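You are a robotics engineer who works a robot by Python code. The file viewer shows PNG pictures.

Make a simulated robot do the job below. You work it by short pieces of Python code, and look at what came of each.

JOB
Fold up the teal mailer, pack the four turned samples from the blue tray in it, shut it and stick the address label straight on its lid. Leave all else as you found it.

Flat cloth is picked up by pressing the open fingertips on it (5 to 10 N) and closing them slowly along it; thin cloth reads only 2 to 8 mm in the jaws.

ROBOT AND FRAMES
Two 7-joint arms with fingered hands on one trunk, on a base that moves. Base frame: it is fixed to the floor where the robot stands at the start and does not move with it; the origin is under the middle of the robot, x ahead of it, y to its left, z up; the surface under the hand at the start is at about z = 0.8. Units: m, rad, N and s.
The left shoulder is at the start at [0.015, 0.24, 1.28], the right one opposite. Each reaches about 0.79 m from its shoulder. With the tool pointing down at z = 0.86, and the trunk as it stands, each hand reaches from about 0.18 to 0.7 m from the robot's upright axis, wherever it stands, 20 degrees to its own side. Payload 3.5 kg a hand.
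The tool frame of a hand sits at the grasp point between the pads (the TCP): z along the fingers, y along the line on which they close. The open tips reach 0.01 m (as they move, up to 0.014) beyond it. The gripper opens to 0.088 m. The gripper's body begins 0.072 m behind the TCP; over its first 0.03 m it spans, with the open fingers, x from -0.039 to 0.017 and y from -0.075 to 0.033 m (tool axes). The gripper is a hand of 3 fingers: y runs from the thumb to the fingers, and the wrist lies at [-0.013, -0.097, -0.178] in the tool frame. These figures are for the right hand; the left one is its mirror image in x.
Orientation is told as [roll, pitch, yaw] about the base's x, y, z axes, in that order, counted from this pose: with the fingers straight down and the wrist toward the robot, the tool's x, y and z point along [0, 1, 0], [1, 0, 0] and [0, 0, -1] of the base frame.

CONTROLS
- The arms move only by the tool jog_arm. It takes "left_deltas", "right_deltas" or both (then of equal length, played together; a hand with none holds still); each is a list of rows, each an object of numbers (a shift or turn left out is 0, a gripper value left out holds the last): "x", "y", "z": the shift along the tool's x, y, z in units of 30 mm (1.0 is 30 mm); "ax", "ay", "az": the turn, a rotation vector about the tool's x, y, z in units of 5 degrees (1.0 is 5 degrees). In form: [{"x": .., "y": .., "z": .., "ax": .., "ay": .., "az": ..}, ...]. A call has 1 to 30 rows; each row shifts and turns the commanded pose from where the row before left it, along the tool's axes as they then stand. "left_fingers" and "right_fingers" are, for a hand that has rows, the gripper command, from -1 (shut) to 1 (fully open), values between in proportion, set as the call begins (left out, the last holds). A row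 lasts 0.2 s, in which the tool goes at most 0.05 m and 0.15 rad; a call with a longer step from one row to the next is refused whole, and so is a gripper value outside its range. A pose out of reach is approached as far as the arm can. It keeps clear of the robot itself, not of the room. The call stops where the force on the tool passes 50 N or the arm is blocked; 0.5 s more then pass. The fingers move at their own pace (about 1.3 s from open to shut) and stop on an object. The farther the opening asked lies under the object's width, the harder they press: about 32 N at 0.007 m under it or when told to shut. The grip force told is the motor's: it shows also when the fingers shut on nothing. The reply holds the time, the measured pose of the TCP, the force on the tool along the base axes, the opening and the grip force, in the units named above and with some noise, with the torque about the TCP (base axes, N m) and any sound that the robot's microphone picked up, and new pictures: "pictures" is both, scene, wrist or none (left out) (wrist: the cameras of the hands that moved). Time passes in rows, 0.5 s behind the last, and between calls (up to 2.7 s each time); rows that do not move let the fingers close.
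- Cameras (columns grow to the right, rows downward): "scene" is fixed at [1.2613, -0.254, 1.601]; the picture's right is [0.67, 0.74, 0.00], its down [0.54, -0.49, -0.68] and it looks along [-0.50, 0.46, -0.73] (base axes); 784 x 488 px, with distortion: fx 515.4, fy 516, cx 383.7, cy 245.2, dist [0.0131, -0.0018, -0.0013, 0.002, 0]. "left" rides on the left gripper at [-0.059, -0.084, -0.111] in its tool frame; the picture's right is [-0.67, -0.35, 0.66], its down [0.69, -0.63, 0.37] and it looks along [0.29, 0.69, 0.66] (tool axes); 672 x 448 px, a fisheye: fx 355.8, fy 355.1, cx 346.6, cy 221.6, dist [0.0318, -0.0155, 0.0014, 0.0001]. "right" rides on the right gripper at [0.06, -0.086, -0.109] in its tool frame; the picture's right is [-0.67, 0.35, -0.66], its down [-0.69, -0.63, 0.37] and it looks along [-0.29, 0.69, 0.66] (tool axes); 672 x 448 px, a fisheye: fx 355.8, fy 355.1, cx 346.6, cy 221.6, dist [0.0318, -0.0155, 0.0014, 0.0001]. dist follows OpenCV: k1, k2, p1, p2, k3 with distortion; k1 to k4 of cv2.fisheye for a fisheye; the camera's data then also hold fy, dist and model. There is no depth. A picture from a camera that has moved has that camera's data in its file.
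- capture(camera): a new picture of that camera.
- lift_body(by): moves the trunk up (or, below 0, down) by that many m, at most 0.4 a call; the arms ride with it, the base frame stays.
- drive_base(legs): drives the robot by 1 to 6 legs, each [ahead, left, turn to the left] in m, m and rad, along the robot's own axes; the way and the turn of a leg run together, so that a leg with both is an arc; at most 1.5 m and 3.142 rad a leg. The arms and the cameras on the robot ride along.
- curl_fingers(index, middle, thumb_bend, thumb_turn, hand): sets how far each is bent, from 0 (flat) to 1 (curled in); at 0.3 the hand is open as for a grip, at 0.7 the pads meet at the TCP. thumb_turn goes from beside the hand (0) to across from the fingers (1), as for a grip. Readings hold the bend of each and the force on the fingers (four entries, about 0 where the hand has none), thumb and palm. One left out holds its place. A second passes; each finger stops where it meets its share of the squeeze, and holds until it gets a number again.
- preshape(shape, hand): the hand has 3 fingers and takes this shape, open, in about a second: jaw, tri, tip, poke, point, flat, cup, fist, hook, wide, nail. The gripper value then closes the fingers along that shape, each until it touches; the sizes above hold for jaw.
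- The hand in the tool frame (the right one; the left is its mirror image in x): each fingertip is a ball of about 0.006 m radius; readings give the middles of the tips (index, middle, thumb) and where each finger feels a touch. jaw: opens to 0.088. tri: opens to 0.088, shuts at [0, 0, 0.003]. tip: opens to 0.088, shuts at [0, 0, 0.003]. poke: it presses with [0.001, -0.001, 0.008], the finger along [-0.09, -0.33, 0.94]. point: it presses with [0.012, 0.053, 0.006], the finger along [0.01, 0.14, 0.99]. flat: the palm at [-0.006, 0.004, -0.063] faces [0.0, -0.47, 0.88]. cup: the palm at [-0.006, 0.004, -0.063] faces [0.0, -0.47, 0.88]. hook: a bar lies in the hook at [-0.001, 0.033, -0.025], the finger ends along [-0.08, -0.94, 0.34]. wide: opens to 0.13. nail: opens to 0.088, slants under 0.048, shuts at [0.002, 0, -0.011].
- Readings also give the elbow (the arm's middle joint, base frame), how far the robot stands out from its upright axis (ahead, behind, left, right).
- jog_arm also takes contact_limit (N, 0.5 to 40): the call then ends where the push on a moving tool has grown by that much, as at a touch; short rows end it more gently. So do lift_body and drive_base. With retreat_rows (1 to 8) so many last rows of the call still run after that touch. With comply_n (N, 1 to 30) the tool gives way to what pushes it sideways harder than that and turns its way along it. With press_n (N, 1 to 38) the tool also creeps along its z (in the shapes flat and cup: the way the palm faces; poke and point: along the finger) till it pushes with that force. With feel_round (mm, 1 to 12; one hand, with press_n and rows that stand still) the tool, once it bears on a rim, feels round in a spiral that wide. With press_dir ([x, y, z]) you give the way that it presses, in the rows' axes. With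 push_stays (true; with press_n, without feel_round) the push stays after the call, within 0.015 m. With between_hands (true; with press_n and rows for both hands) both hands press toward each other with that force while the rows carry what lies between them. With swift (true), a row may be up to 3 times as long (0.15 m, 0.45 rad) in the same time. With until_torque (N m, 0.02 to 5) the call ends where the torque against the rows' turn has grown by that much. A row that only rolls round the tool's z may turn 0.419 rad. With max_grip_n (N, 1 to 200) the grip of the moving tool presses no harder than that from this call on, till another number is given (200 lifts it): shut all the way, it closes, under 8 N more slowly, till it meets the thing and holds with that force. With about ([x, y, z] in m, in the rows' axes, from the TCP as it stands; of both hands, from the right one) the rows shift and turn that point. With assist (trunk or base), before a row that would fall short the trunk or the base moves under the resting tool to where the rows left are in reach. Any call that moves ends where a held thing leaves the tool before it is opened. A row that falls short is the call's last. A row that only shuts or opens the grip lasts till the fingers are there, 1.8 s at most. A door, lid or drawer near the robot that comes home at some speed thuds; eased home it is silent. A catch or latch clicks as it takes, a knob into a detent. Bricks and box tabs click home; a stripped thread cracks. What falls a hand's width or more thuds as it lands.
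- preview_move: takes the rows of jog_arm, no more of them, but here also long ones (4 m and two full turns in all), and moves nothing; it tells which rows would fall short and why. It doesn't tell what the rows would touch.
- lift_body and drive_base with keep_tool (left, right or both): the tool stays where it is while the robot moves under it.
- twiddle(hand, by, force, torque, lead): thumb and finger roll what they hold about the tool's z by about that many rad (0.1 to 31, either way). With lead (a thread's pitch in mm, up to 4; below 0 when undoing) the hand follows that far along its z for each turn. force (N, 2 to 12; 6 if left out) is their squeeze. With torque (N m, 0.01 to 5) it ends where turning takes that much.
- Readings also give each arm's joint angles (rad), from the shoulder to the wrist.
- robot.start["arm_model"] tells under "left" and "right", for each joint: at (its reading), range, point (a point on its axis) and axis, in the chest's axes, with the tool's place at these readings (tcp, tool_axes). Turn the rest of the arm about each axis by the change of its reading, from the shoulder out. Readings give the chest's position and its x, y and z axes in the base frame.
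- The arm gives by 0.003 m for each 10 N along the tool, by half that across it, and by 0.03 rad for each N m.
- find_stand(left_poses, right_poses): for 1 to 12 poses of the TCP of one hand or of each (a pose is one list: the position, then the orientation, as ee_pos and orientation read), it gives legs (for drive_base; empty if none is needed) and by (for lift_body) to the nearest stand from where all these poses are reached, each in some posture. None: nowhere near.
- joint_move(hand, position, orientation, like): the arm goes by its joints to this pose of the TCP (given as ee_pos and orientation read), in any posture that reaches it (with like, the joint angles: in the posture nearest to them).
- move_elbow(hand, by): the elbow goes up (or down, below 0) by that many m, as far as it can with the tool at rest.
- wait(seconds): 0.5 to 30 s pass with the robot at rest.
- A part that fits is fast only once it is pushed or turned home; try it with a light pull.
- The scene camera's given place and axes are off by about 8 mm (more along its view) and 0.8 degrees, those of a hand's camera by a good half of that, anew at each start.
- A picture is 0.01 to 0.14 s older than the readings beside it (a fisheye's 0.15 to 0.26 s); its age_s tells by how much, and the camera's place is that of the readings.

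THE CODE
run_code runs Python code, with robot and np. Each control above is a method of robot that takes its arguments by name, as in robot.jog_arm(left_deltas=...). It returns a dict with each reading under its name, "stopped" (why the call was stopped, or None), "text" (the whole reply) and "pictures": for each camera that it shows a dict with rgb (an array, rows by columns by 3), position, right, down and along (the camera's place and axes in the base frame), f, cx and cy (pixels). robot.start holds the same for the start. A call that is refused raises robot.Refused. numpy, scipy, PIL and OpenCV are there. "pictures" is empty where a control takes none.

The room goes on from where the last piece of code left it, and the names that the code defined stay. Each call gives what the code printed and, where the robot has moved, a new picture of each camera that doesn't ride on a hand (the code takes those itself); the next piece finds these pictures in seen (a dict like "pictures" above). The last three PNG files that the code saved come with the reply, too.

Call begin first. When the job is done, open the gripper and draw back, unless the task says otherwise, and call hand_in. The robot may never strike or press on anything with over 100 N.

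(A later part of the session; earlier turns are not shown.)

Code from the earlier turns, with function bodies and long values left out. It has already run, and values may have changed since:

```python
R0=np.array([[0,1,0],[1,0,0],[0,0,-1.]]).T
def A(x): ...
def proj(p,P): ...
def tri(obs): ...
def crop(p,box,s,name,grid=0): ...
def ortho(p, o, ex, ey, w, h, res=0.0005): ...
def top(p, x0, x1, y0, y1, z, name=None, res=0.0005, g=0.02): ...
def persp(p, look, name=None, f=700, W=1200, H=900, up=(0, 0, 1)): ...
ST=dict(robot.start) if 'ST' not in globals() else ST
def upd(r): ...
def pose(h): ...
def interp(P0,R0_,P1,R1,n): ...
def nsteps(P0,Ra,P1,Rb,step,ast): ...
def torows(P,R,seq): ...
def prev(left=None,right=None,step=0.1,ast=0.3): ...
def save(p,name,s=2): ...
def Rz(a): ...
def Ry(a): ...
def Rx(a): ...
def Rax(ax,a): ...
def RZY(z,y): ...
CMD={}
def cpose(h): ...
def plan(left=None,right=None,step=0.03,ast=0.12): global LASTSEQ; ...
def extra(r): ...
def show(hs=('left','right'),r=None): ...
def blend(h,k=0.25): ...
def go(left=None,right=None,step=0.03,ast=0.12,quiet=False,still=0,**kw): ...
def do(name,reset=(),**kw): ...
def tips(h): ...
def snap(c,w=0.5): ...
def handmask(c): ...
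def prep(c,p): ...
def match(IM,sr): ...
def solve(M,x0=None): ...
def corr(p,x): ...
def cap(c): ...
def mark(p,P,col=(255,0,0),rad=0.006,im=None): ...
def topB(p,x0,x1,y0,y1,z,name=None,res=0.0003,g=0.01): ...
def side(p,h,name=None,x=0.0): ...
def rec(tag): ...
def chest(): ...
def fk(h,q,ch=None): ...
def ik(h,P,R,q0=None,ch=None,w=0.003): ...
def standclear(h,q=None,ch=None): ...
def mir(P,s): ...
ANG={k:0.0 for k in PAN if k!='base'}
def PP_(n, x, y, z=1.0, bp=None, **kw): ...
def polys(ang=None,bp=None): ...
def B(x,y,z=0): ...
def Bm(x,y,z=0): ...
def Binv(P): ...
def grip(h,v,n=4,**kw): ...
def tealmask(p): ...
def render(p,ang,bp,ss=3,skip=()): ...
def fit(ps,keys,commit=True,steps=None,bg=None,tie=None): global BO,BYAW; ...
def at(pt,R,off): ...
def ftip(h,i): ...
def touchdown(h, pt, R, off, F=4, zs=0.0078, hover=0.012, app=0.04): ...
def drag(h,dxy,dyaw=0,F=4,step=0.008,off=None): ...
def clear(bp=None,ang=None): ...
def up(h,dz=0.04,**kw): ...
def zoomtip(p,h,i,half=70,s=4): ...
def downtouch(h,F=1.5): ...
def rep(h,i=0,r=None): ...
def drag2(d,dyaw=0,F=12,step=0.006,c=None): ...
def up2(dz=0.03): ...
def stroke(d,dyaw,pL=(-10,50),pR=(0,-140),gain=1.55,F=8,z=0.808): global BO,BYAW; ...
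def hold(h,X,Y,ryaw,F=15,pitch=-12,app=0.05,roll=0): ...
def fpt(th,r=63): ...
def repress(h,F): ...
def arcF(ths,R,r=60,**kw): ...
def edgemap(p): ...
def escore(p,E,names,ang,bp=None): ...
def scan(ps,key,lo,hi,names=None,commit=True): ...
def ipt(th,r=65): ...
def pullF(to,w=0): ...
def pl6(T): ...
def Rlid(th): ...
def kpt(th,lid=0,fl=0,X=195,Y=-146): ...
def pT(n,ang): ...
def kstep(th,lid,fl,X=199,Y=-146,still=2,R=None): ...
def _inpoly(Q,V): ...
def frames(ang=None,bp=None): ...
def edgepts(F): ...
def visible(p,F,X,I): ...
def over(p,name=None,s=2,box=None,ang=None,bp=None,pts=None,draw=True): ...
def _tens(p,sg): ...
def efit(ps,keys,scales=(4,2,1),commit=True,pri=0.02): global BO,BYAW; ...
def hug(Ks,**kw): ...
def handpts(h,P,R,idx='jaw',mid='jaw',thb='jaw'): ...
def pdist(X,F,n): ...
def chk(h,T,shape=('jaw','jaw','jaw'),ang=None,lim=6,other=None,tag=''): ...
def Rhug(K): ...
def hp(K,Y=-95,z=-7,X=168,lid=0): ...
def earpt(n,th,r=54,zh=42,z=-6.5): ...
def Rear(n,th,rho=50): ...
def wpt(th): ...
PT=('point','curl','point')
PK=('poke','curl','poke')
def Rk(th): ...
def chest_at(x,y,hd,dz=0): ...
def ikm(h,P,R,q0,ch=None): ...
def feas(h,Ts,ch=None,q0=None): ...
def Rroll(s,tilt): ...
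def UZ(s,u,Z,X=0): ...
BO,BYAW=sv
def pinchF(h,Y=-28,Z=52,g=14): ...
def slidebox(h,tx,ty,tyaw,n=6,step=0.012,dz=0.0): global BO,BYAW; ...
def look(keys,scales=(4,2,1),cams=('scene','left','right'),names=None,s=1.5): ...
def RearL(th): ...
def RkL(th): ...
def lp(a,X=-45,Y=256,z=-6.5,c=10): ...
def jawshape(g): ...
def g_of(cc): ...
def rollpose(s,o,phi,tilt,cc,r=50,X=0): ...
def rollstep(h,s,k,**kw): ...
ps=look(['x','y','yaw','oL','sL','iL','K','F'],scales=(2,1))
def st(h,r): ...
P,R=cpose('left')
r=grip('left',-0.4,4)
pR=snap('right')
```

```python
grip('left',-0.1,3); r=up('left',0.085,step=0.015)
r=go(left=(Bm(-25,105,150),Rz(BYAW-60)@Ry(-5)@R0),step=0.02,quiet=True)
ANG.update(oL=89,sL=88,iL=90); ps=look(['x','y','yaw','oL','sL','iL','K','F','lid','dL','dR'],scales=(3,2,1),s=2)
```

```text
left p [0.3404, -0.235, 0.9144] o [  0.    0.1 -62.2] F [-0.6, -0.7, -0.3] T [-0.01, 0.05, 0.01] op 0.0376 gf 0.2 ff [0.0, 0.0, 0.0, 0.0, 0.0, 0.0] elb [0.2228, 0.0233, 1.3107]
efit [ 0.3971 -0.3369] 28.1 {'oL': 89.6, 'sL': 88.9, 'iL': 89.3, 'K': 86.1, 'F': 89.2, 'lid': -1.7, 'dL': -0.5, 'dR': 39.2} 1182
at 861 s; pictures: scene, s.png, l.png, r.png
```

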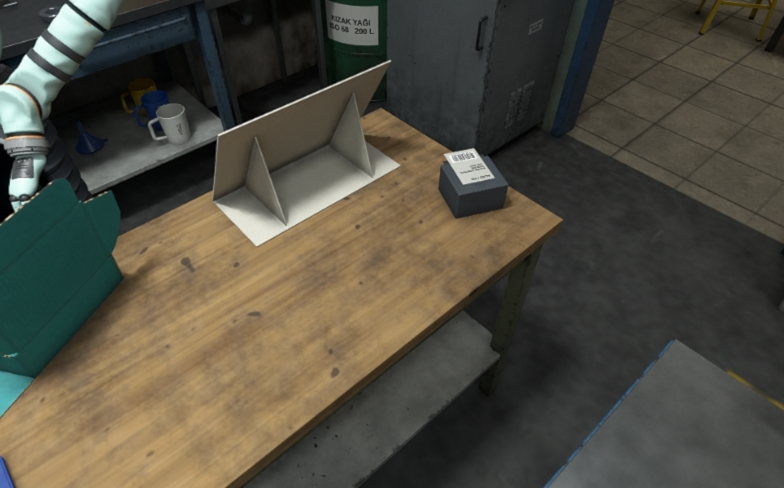

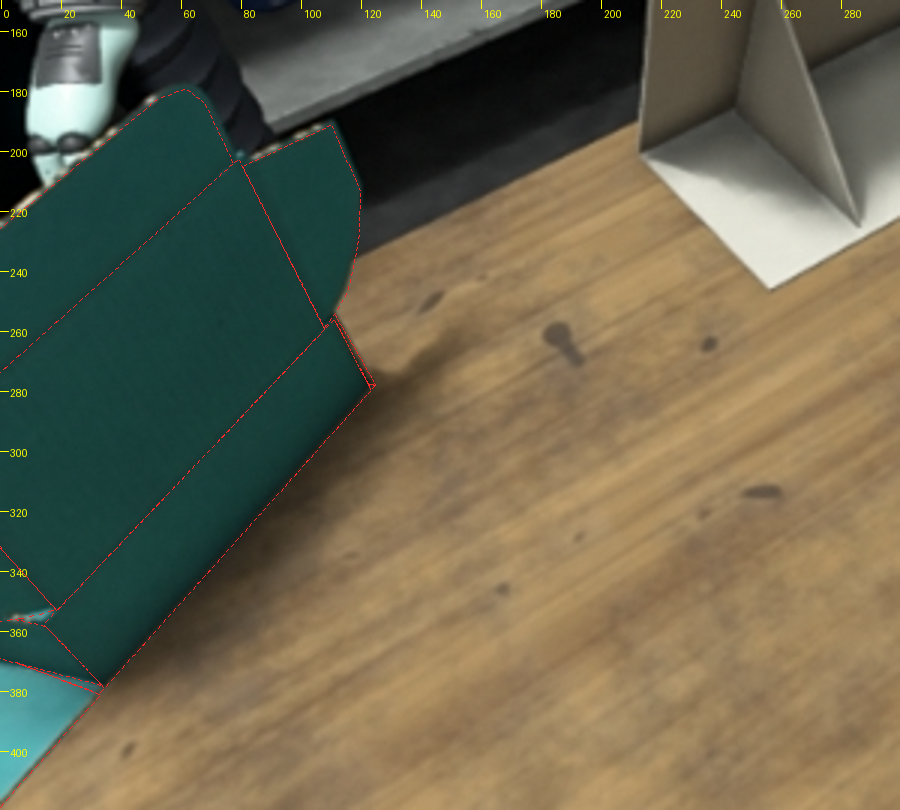

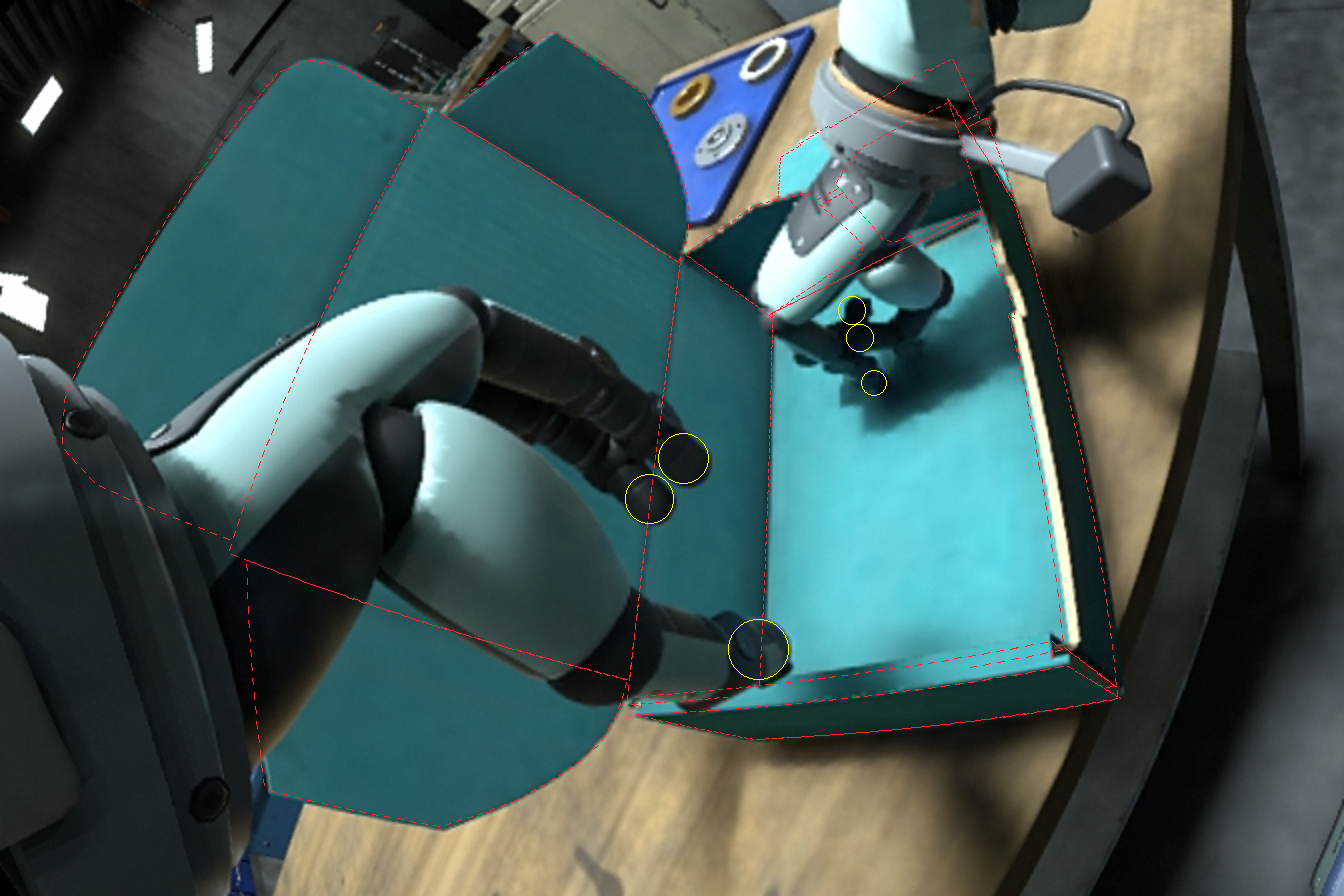

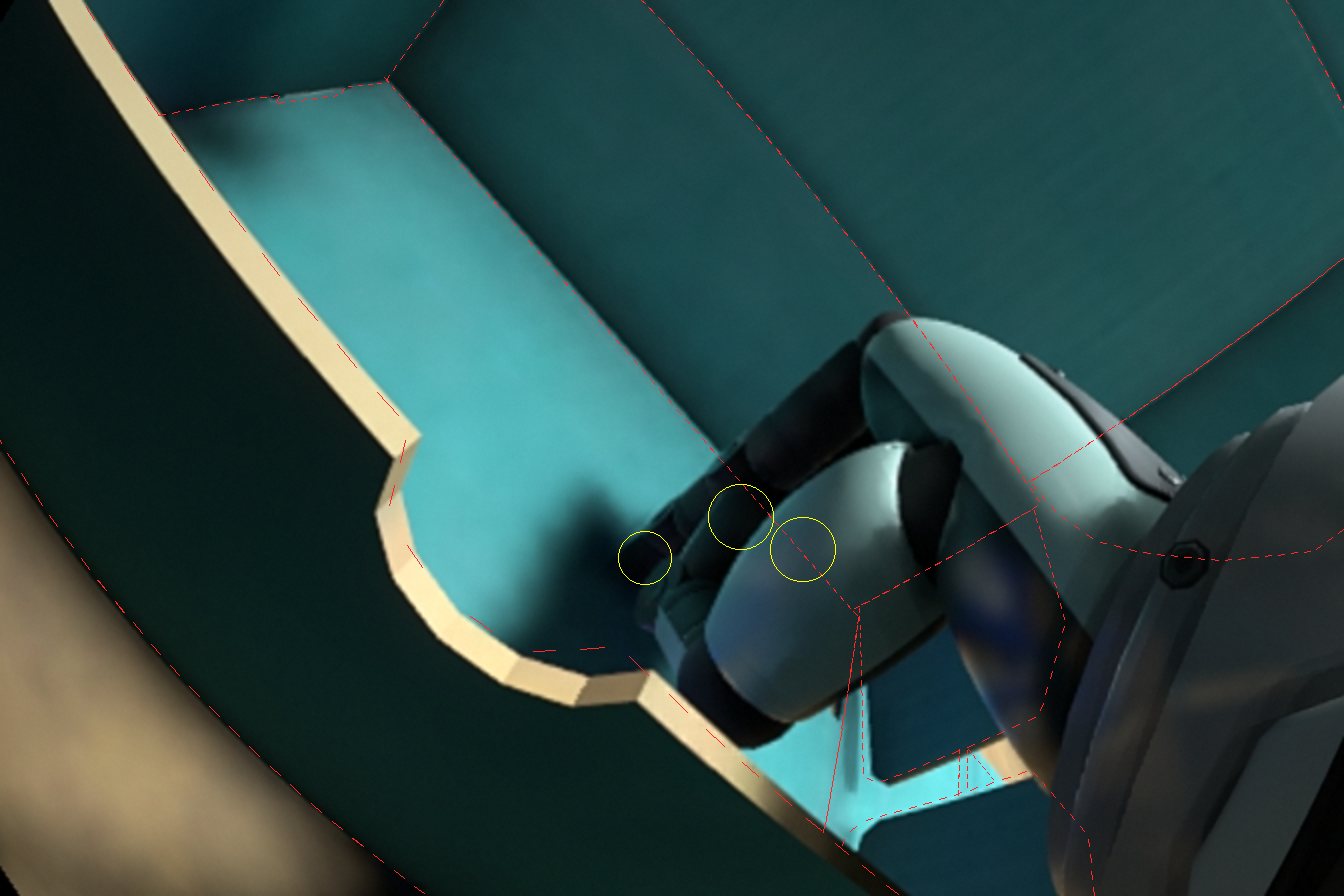

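```python
repress('right',2); CMD['right']=pose('right'); up('right',0.10,step=0.02,quiet=True)
r=go(right=(A([0.25,-0.52,0.98]),Rz(35)@Ry(-15)@R0),step=0.025)
do('preshape',shape='point',hand='right')
Rp=Rz(BYAW)@R0; Tpu=(PP_('F',-77.5-52,32,1)+[0,0,0.06],Rp)
r=prev(left=[Tpu]); r=go(left=Tpu,step=0.02)
ps=look(['x','y','yaw','F'],scales=(2,1))
pinchF('left',32)
r=slidebox('left',0.395,-0.24,-33,n=8)
BYAW=-28; ps=look(['x','y','yaw','F','K'],scales=(8,4,2,1))
```

```text
tip [  7.9 -37.8   7.9] touch rel [ 1.6  1.9 -5.5] F [0.6 0.7 1.2] ff [1.1, 0.0, 0.0, 0.0, 0.0, 0.1]
   [0.0008, 0.003, 0.0028]
right p [0.2493, -0.5199, 0.9814] o [ -0.2 -14.8  35.1] F [0.1, 0.3, -0.3] T [0.0, -0.01, 0.01] op 0.0 gf 0.0 ff [0.0, 0.0, 0.0, 0.1, 0.0, 0.0] elb [0.0058, -0.812, 1.2811]
every row is in reach
left fingertips at the last pose, as now bent (base frame): [[0.339, -0.338, 0.91], [0.332, -0.325, 0.909], [0.291, -0.358, 0.91]]
left p [0.3134, -0.3465, 0.9139] o [-0.1 -0.1 27.8] F [0.8, 0.0, -1.0] T [0.01, -0.01, 0.0] op 0.0376 gf 0.1 ff [0.0, 0.0, 0.1, 0.0, 0.1, 0.0] elb [0.2275, -0.1294, 1.2395]
efit [ 0.3976 -0.3374] 28.8 {'F': 87.7} 1415
left p [0.3132, -0.3478, 0.8523] o [ 0.1 -2.4 28.7] F [0.1, -0.5, 0.8] T [0.04, 0.0, -0.09] op 0.0001 gf 14.1 ff [6.6, 7.4, 0.1, 0.1, 14.2, 0.0] elb [0.221, -0.1492, 1.1929]
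left p [0.3468, -0.1704, 0.8532] o [  0.   -2.1 -32.7] F [-0.4, 0.5, 0.3] T [0.01, -0.04, 0.02] op 0.0001 gf 13.7 ff [9.9, 6.2, 0.1, 0.0, 16.3, 0.0] elb [0.2125, 0.0747, 1.2498]
efit [ 0.4105 -0.2277] -21.2 {'F': 86.8, 'K': 86.3} 1545
at 885 s; pictures: scene, s.png, l.png, r.png
```

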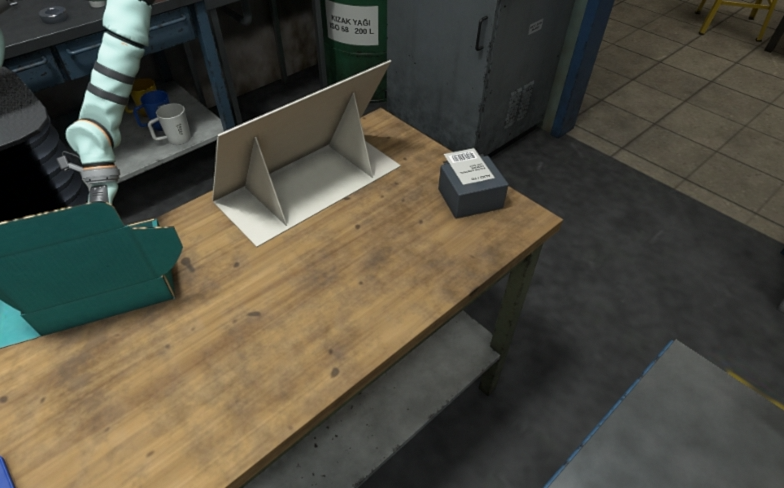

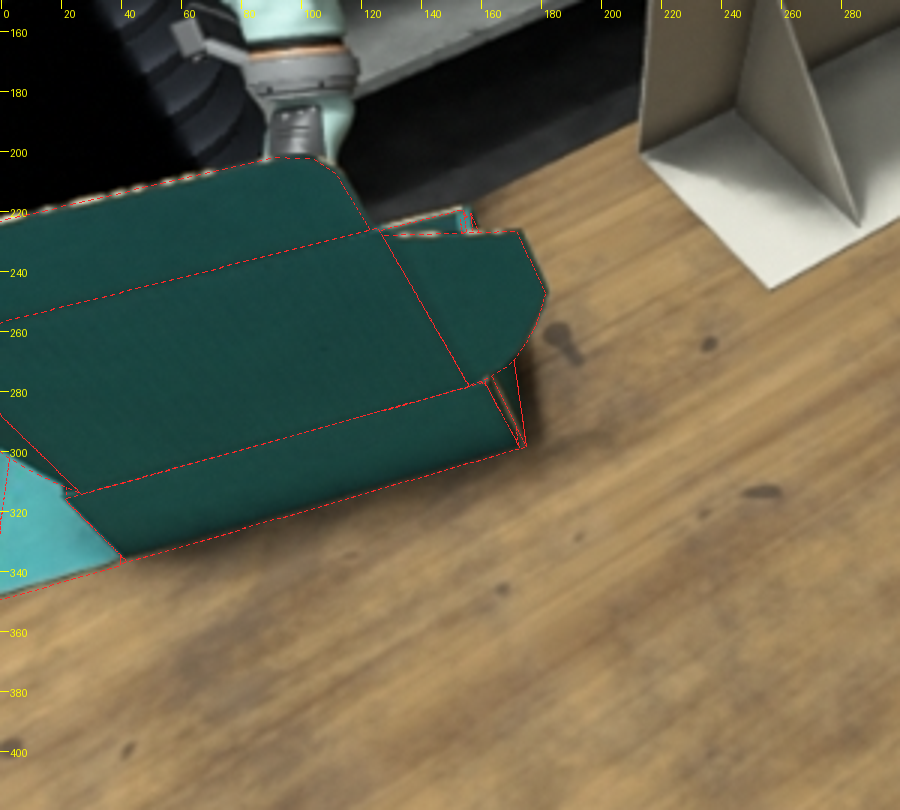

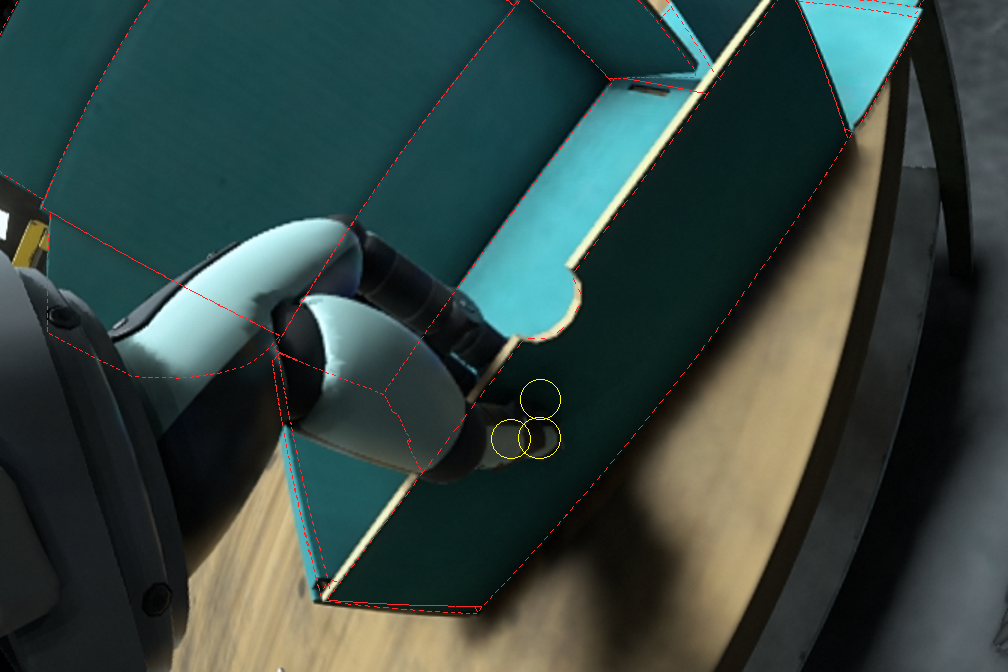

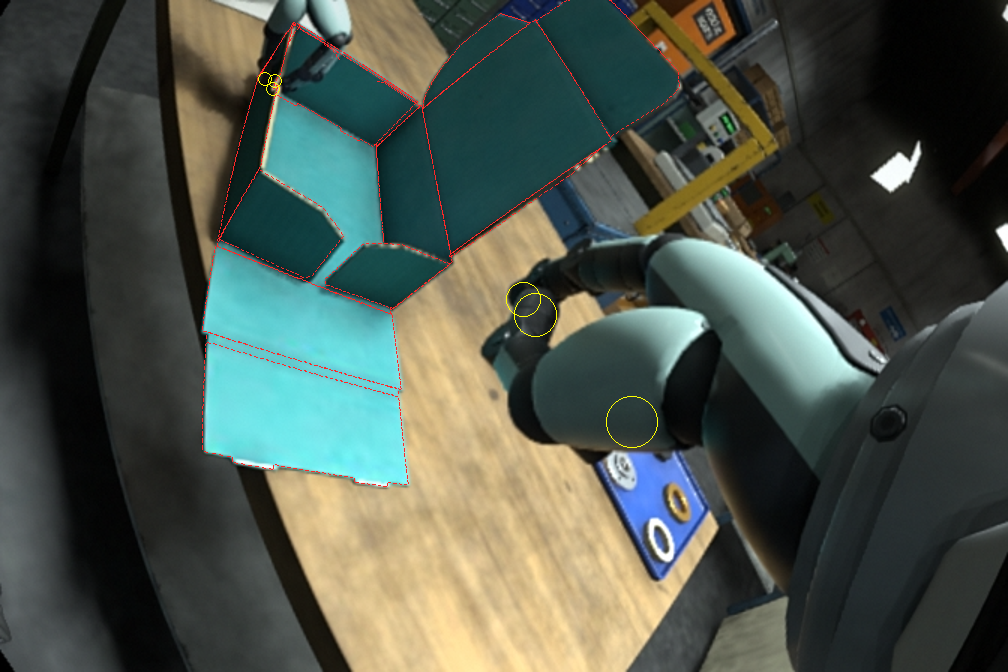

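```python
r=slidebox('left',0.390,-0.238,-30.5,n=3)
ps=look(['x','y','yaw','F','K'],scales=(4,2,1))
grip('left',-0.4,5); up('left',0.07,step=0.02,quiet=True)
do('preshape',shape='poke',hand='left'); do('wait',seconds=1.0)
ps=look(['x','y','yaw','F','K'],scales=(3,2,1))
r=hold('left',8,35,-5,F=20,pitch=-12,app=0.09)
ps=look(['x','y','yaw','F','K','dR','lid','eFR','eKR'],scales=(3,2,1))
```

```text
left p [0.3364, -0.1716, 0.8533] o [  0.2  -2.2 -42.2] F [1.5, -0.5, -0.7] T [0.0, -0.06, 0.05] op 0.0001 gf 14.2 ff [10.3, 5.8, 0.0, 0.0, 16.0, 0.1] elb [0.2078, 0.0854, 1.2496]
efit [ 0.391  -0.2355] -29.1 {'F': 88.2, 'K': 85.7} 1574
efit [ 0.391 -0.236] -28.9 {'F': 88.7, 'K': 85.7} 1922
  >> stopped in row 5 (left hand): the force on the tool changed by as much as was asked; the commanded pose now lies on the row's line, as far along as the tool got
left p [0.4164, -0.2073, 0.8104] o [ -0.3 -12.3 -34. ] F [-0.2, 0.4, 19.3] T [-0.15, -0.07, -0.01] op 0.0 gf 0.1 ff [20.1, 0.0, 0.0, 0.0, 0.0, 0.0] elb [0.2112, 0.0602, 1.1651]
  tip [ 8.4 34.6  8.4] touch rel [ 4.5 -1.4 -6.2] F [-0.4  0.3 19.3] ff [20.1, 0.0, 0.0, 0.0, 0.0, 0.0]
efit [ 0.3909 -0.2347] -29.0 {'F': 89.2, 'K': 85.7, 'dR': 43.9, 'lid': -1.6, 'eFR': 81.4, 'eKR': 81.0} 1423
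at 900 s; pictures: scene, s.png, l.png, r.png
```

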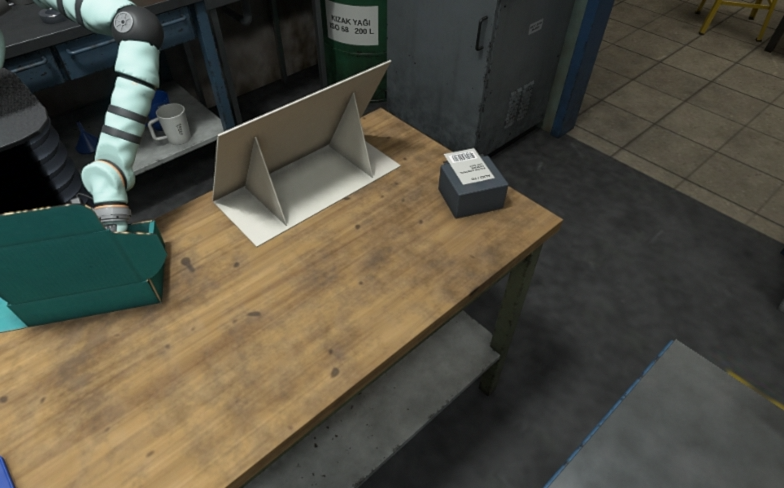

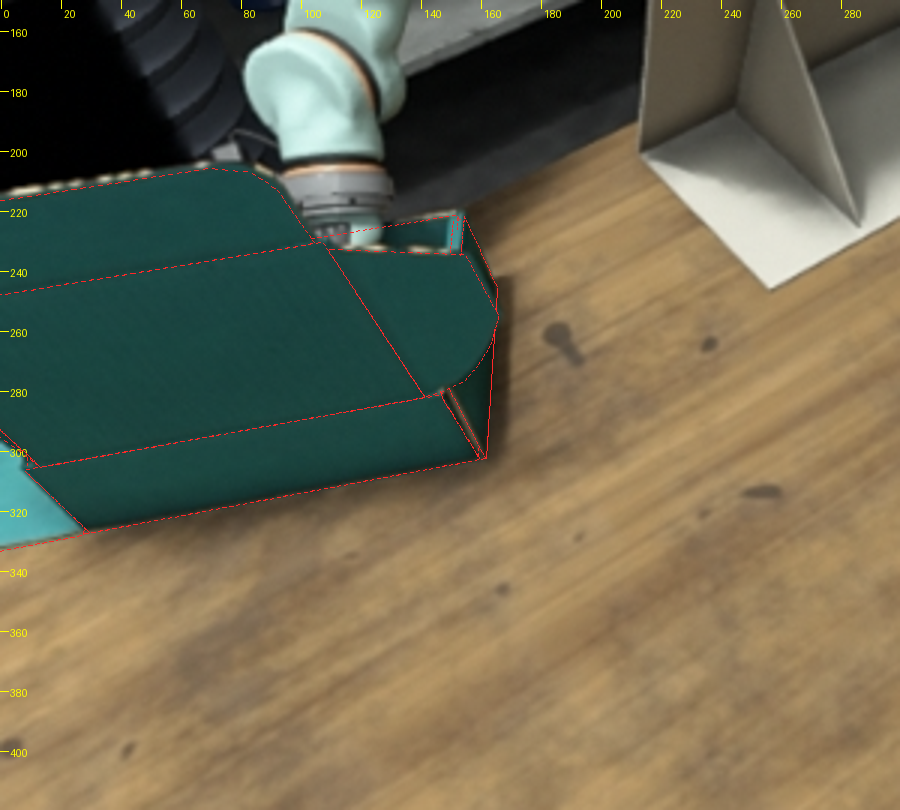

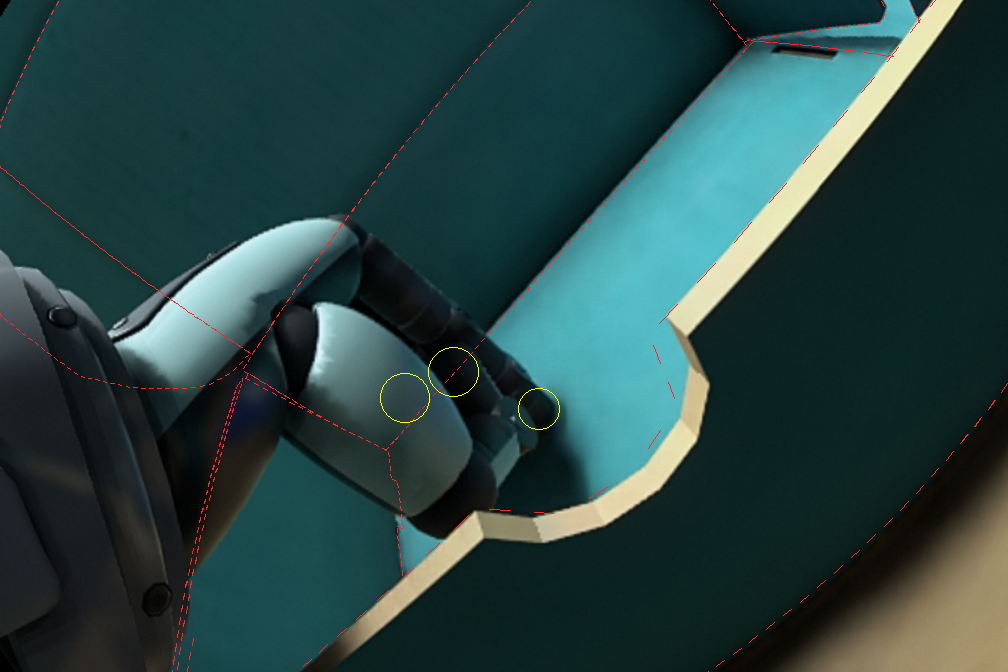

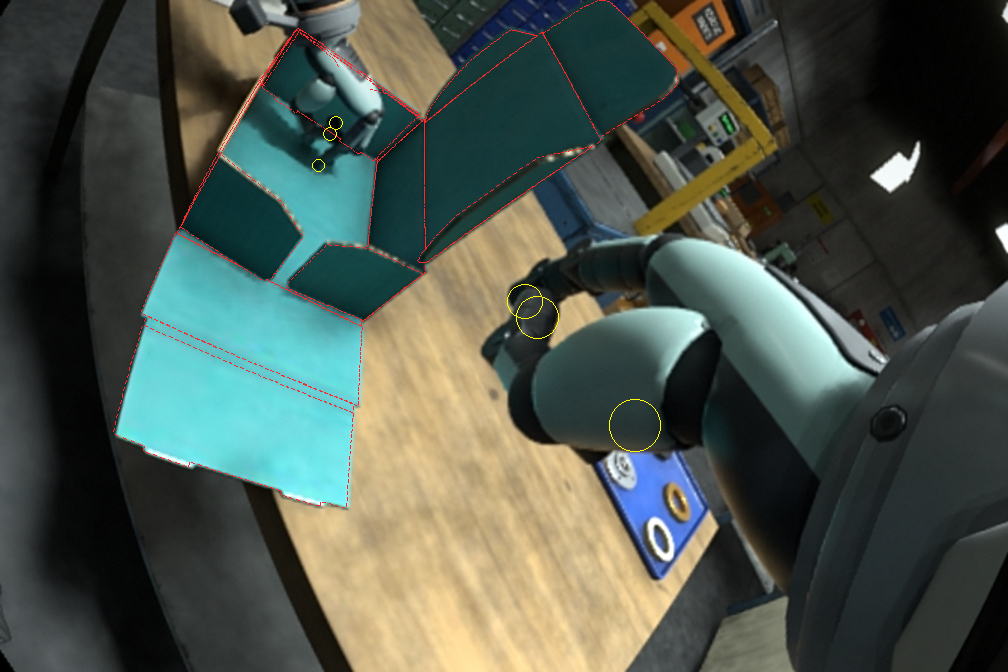

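```python
offi=ftip('right',0); print(offi); oth=(pose('left'),PK)
Rd=Rz(BYAW-12)@Ry(-50)@R0
def dp(th,r=50): return PP_('dR',228,-108-r,7.5,dR=th)
W=[at(dp(62)+Rz(BYAW)@A([-0.04,0,0.02]),Rd,offi),at(dp(62),Rd,offi)]
cur=cpose('right')
for i,w in enumerate(W):
    for T in interp(*cur,*w,3): chk('right',T,PT,other=oth,tag=i,lim=10)
    cur=w
for th in (44,20,0,-20): chk('right',at(dp(th),Rd,offi),PT,ang=dict(dR=th),other=oth,tag=th,lim=10)
r=prev(right=W+[at(dp(th),Rd,offi) for th in (30,0,-25)])
```

```text
[0.0114 0.0527 0.0006]
0 {}
0 {}
0 {}
1 {'cam-other': 10}
1 {'cam-other': -2}
1 {'cam-other': -12}
44 {'index1-dR': 9, 'index2-dR': 0, 'cam-other': -3}
20 {'index2-dR': -1, 'cam-other': 10}
0 {'index2-dR': -1}
-20 {'index1-dR': 8, 'index2-dR': -1}
right hand would fall short: row 1, 2, 3, 4, 5 (row 1: joint 4 at its end (1 is at the shoulder); short by 0.019 m and 0.14 rad; another posture of the arm reaches the last pose; with assist the robot looks for a place from which the rows are in reach)
right fingertips at the last pose, as now bent (base frame): [[0.407, -0.421, 0.949], [0.338, -0.387, 0.935], [0.382, -0.395, 0.942]]
at 900 s; pictures: scene
```

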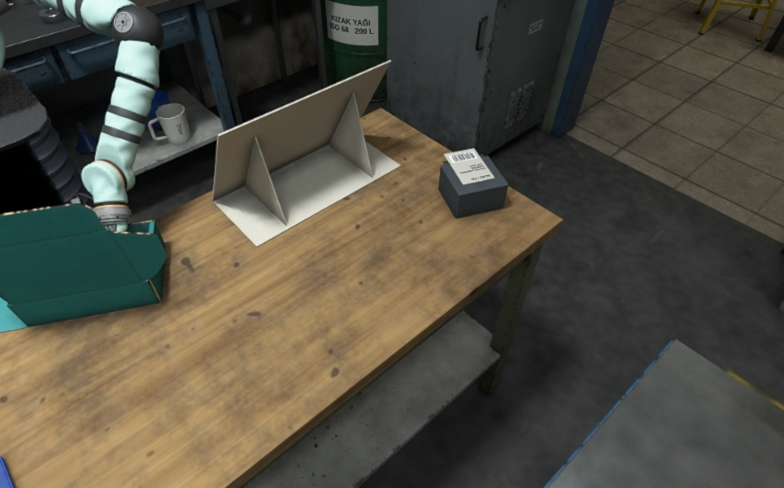

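```python
for ry,pt in ((50,-35),(60,-30),(45,-45)):
    Rd=Rz(BYAW+ry)@Ry(pt)@R0; print('--',ry,pt)
    W=[at(dp(64)+Rz(BYAW)@A([-0.035,-0.03,0.0]),Rd,offi),at(dp(64),Rd,offi)]
    cur=cpose('right')
    for i,w in enumerate(W):
        for T in interp(*cur,*w,2): chk('right',T,PT,other=oth,tag=i,lim=10)
        cur=w
    for th in (44,20,0,-20): chk('right',at(dp(th),Rd,offi),PT,ang=dict(dR=th),other=oth,tag=th,lim=10)
    r=prev(right=W+[at(dp(th),Rd,offi) for th in (30,0,-25)])
```

```text
-- 50 -35
0 {}
0 {}
1 {}
1 {'middle0-dR': 9, 'middle1-dR': 9}
44 {'index0-dR': 5, 'index1-dR': -1, 'index2-dR': 0}
20 {'index1-dR': 4, 'index2-dR': 0}
0 {'index1-dR': 6, 'index2-dR': 0}
-20 {'index1-dR': 7, 'index2-dR': -1}
every row is in reach
right fingertips at the last pose, as now bent (base frame): [[0.407, -0.421, 0.949], [0.343, -0.467, 0.955], [0.372, -0.431, 0.952]]
-- 60 -30
0 {}
0 {}
1 {}
1 {'middle0-dR': 5, 'middle1-dR': 5}
44 {'index0-dR': 1, 'index1-dR': -3, 'index2-dR': -1}
20 {'index0-dR': 7, 'index1-dR': 2, 'index2-dR': 0}
0 {'index1-dR': 4, 'index2-dR': 0}
-20 {'index1-dR': 6, 'index2-dR': 0}
every row is in reach
right fingertips at the last pose, as now bent (base frame): [[0.407, -0.421, 0.949], [0.352, -0.477, 0.962], [0.374, -0.437, 0.955]]
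-- 45 -45
0 {}
0 {}
1 {}
1 {}
44 {'index0-dR': 9, 'index1-dR': 1, 'index2-dR': 0}
20 {'index1-dR': 5, 'index2-dR': 0}
0 {'index1-dR': 7, 'index2-dR': 0}
-20 {'index1-dR': 9, 'index2-dR': 0}
every row is in reach
right fingertips at the last pose, as now bent (base frame): [[0.407, -0.421, 0.949], [0.34, -0.461, 0.942], [0.371, -0.428, 0.946]]
at 900 s; pictures: scene
```

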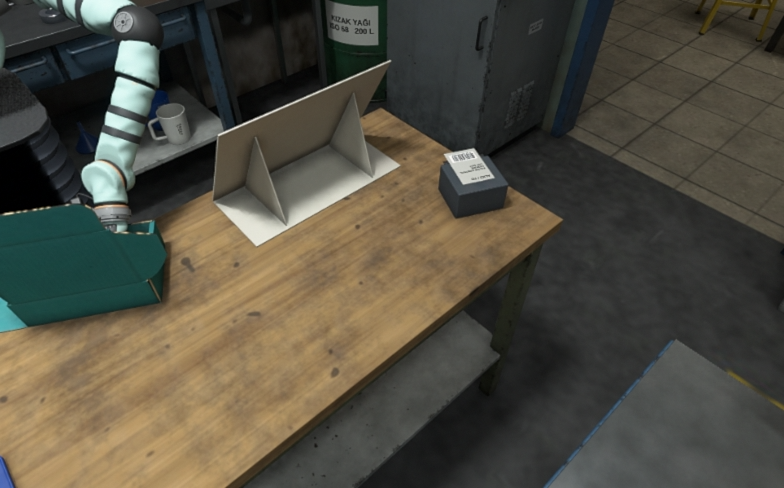

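```python
r=go(right=W,step=0.02)
for ths in ((50,40,30),(20,10,0),(-10,-20)):
    r=go(right=[at(dp(th),Rd,offi) for th in ths],step=0.01,quiet=True); print(ths[-1],end=''); rep('right',0,r)
ANG.update(dR=-8,lid=-6); ps=look(['K','dR','lid'],scales=(6,3,2,1),cams=('scene','right'))
r=go(right=[at(dp(-5),Rd,offi),at(dp(15)+Rz(BYAW)@A([-0.03,-0.03,0]),Rd,offi)],step=0.012,quiet=True)
ANG.update(dR=8,lid=-2); ps=look(['x','y','yaw','K','dR','lid'],scales=(6,3,2,1),cams=('scene','right'))
```

```text
right p [0.3333, -0.3839, 0.9171] o [ -0.5 -44.7  16.2] F [0.0, -0.5, -0.1] T [-0.02, 0.01, -0.02] op 0.0806 gf 0.0 ff [0.1, 0.0, 0.0, 0.0, 0.1, 0.0] elb [0.0929, -0.7204, 1.0589]
30  tip [  60.5 -149.   154.4] touch rel [ 3.3 -2.3 -0.1] F [-0.2  0.1  0.1] ff [0.6, 0.0, 0.0, 0.0, 0.1, 0.1]
0  tip [  82.3 -158.2  151.3] touch rel [6.1 2.2 1.6] F [-0.2  1.2  0.2] ff [1.2, 0.0, 0.0, 0.0, 0.0, 0.1]
-20  tip [ 100.  -159.7  150.3] touch rel [ 7.4  2.8 -0.3] F [-1.  -0.1  0.2] ff [1.1, 0.0, 0.0, 0.0, 0.0, 0.0]
efit [ 0.3909 -0.2347] -29.0 {'K': 82.4, 'dR': 1.7, 'lid': -4.4} 784
efit [ 0.3922 -0.2362] -28.9 {'K': 84.7, 'dR': 9.6, 'lid': -3.9} 995
at 910 s; pictures: scene, s.png, r.png
```

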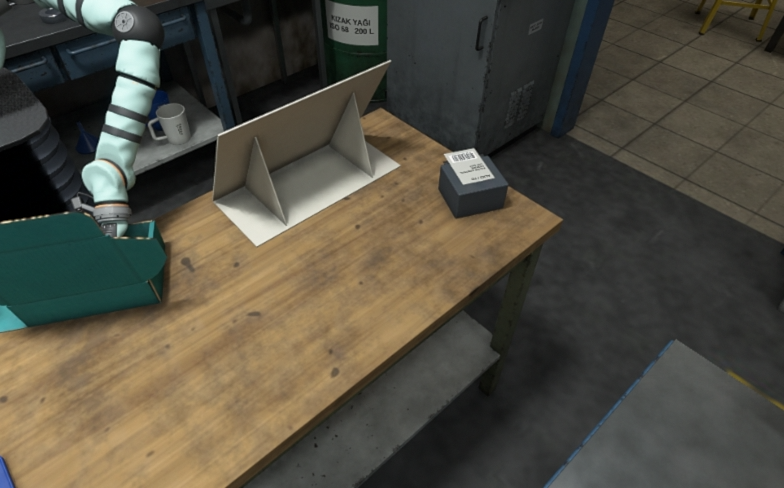

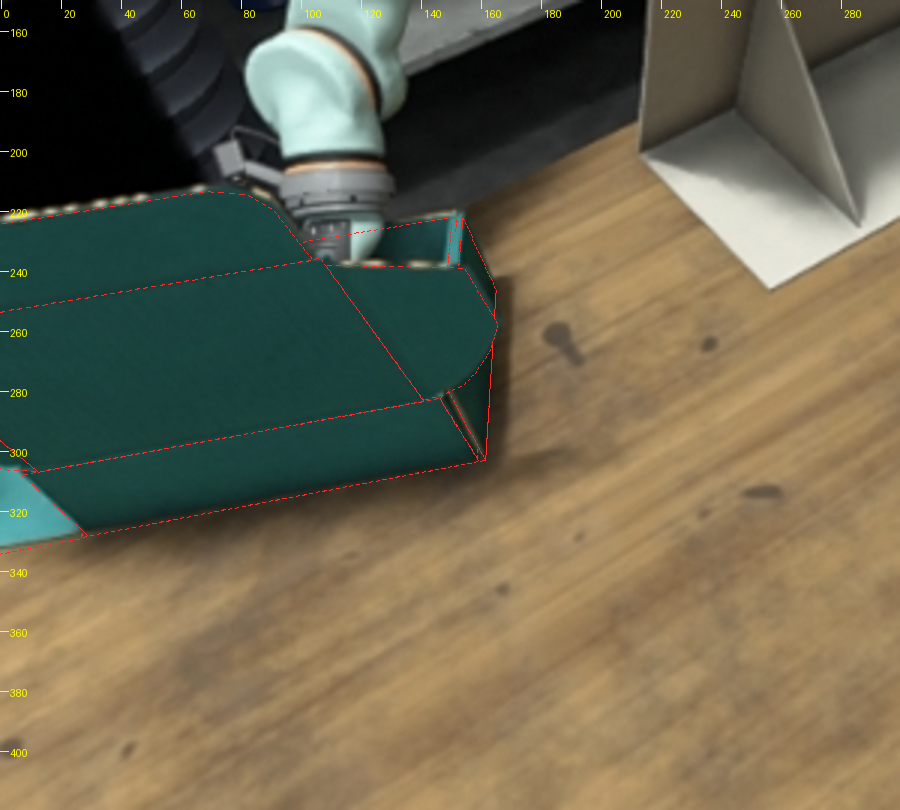

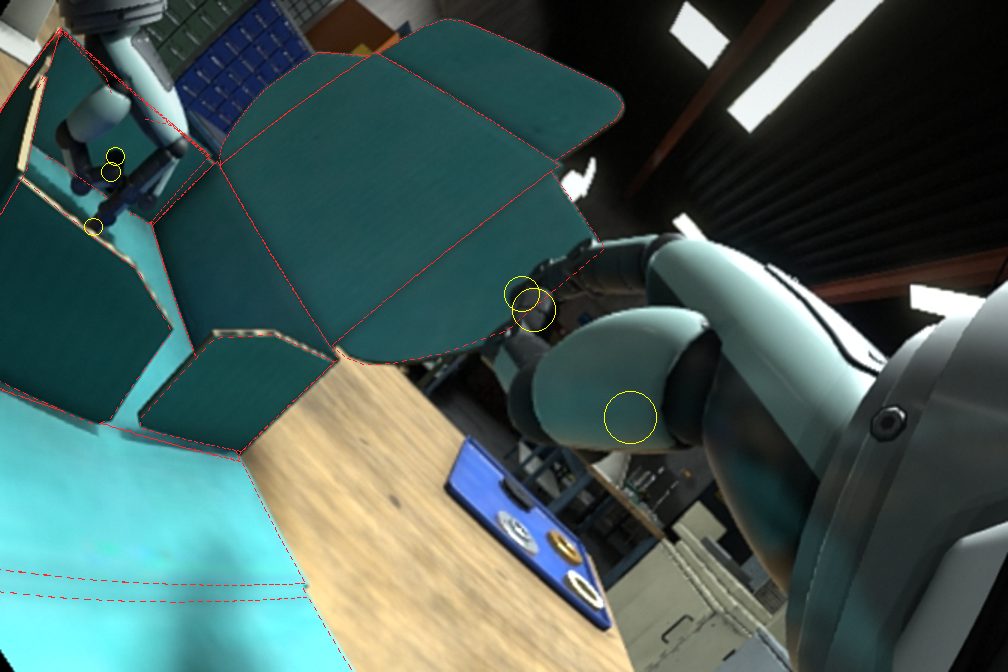

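```python
offi=ftip('right',0); Rr=Rz(0)@Rx(80)@R0
def rp(a,X=-45,Y=256,z=-6.5,c=10): return PP_('iR',X,-Y,z,oR=a,sR=c,iR=c)
W=[at(Bm(-20,-280,110),Rz(5)@Rx(55)@Ry(-10)@R0,offi),at(Bm(-35,-300,45),Rr,offi),at(Bm(-40,-302,-22),Rr,offi),at(rp(-8,c=0),Rr,offi)]
cur=cpose('right')
for i,w in enumerate(W):
    for T in interp(*cur,*w,3): chk('right',T,PT,other=oth,tag=i,lim=8)
    cur=w
r=prev(right=W+[at(rp(a),Rr,offi) for a in (20,50,88)])
if 'every row' in r['text']:
    r=go(right=W,step=0.02)
    for aa in (((0,0),(3,4)),((8,8),(14,10)),((22,10),(30,10)),((38,10),(46,10)),((56,8),(64,8))):
        r=go(right=[at(rp(a,c=c),Rr,offi) for a,c in aa],step=0.01,quiet=True); print(aa[-1],end=''); rep('right',0,r)
        if r['stopped'] or r['short']: break
    ANG.update(oR=66,sR=8,iR=4); ps=look(['x','y','yaw','oR','sR','iR','K','F'],cams=('scene','left','right'))
```

```text
0 {}
0 {}
0 {}
1 {}
1 {}
1 {}
2 {}
2 {}
2 {}
3 {}
3 {}
3 {}
every row is in reach
right fingertips at the last pose, as now bent (base frame): [[0.298, -0.313, 0.934], [0.24, -0.363, 0.924], [0.271, -0.335, 0.942]]
right p [0.1788, -0.4387, 0.7605] o [79.9 -0.1 -0.2] F [-0.6, 0.3, -0.2] T [-0.01, 0.01, 0.0] op 0.0805 gf 0.1 ff [0.1, 0.1, 0.0, 0.1, 0.0, 0.0] elb [-0.1468, -0.6564, 0.9496]
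(3, 4)  tip [ -44.9 -255.8    8.5] touch rel [  5.1 -15.1   8.3] F [ 0.6 -0.5 -0.4] ff [0.3, 0.0, 0.0, 0.1, 0.1, 0.0]
(14, 10)  tip [ -45.4 -248.1   43.8] touch rel [1.6 6.6 3.4] F [-0.4 -0.5 -0.9] ff [1.1, 0.0, 0.1, 0.1, 0.0, 0.0]
(30, 10)  tip [ -44.4 -231.4   78.2] touch rel [2.6 6.5 3. ] F [ 0.2  0.  -1.9] ff [1.2, 0.0, 0.0, 0.0, 0.0, 0.1]
(46, 10)  tip [ -45.2 -202.9  105.1] touch rel [0.8 6.4 3.9] F [-0.3 -0.4 -0.3] ff [1.1, 0.0, 0.1, 0.0, 0.0, 0.0]
(64, 8)  tip [ -44.  -171.7  125.6] touch rel [0.9 7.7 3.9] F [ 0.3 -0.2 -0.8] ff [0.7, 0.0, 0.0, 0.0, 0.1, 0.1]
efit [ 0.3907 -0.2362] -28.9 {'oR': 64.9, 'sR': 14.1, 'iR': 2.1, 'K': 85.5, 'F': 89.2} 938
at 921 s; pictures: scene, s.png, l.png, r.png
```

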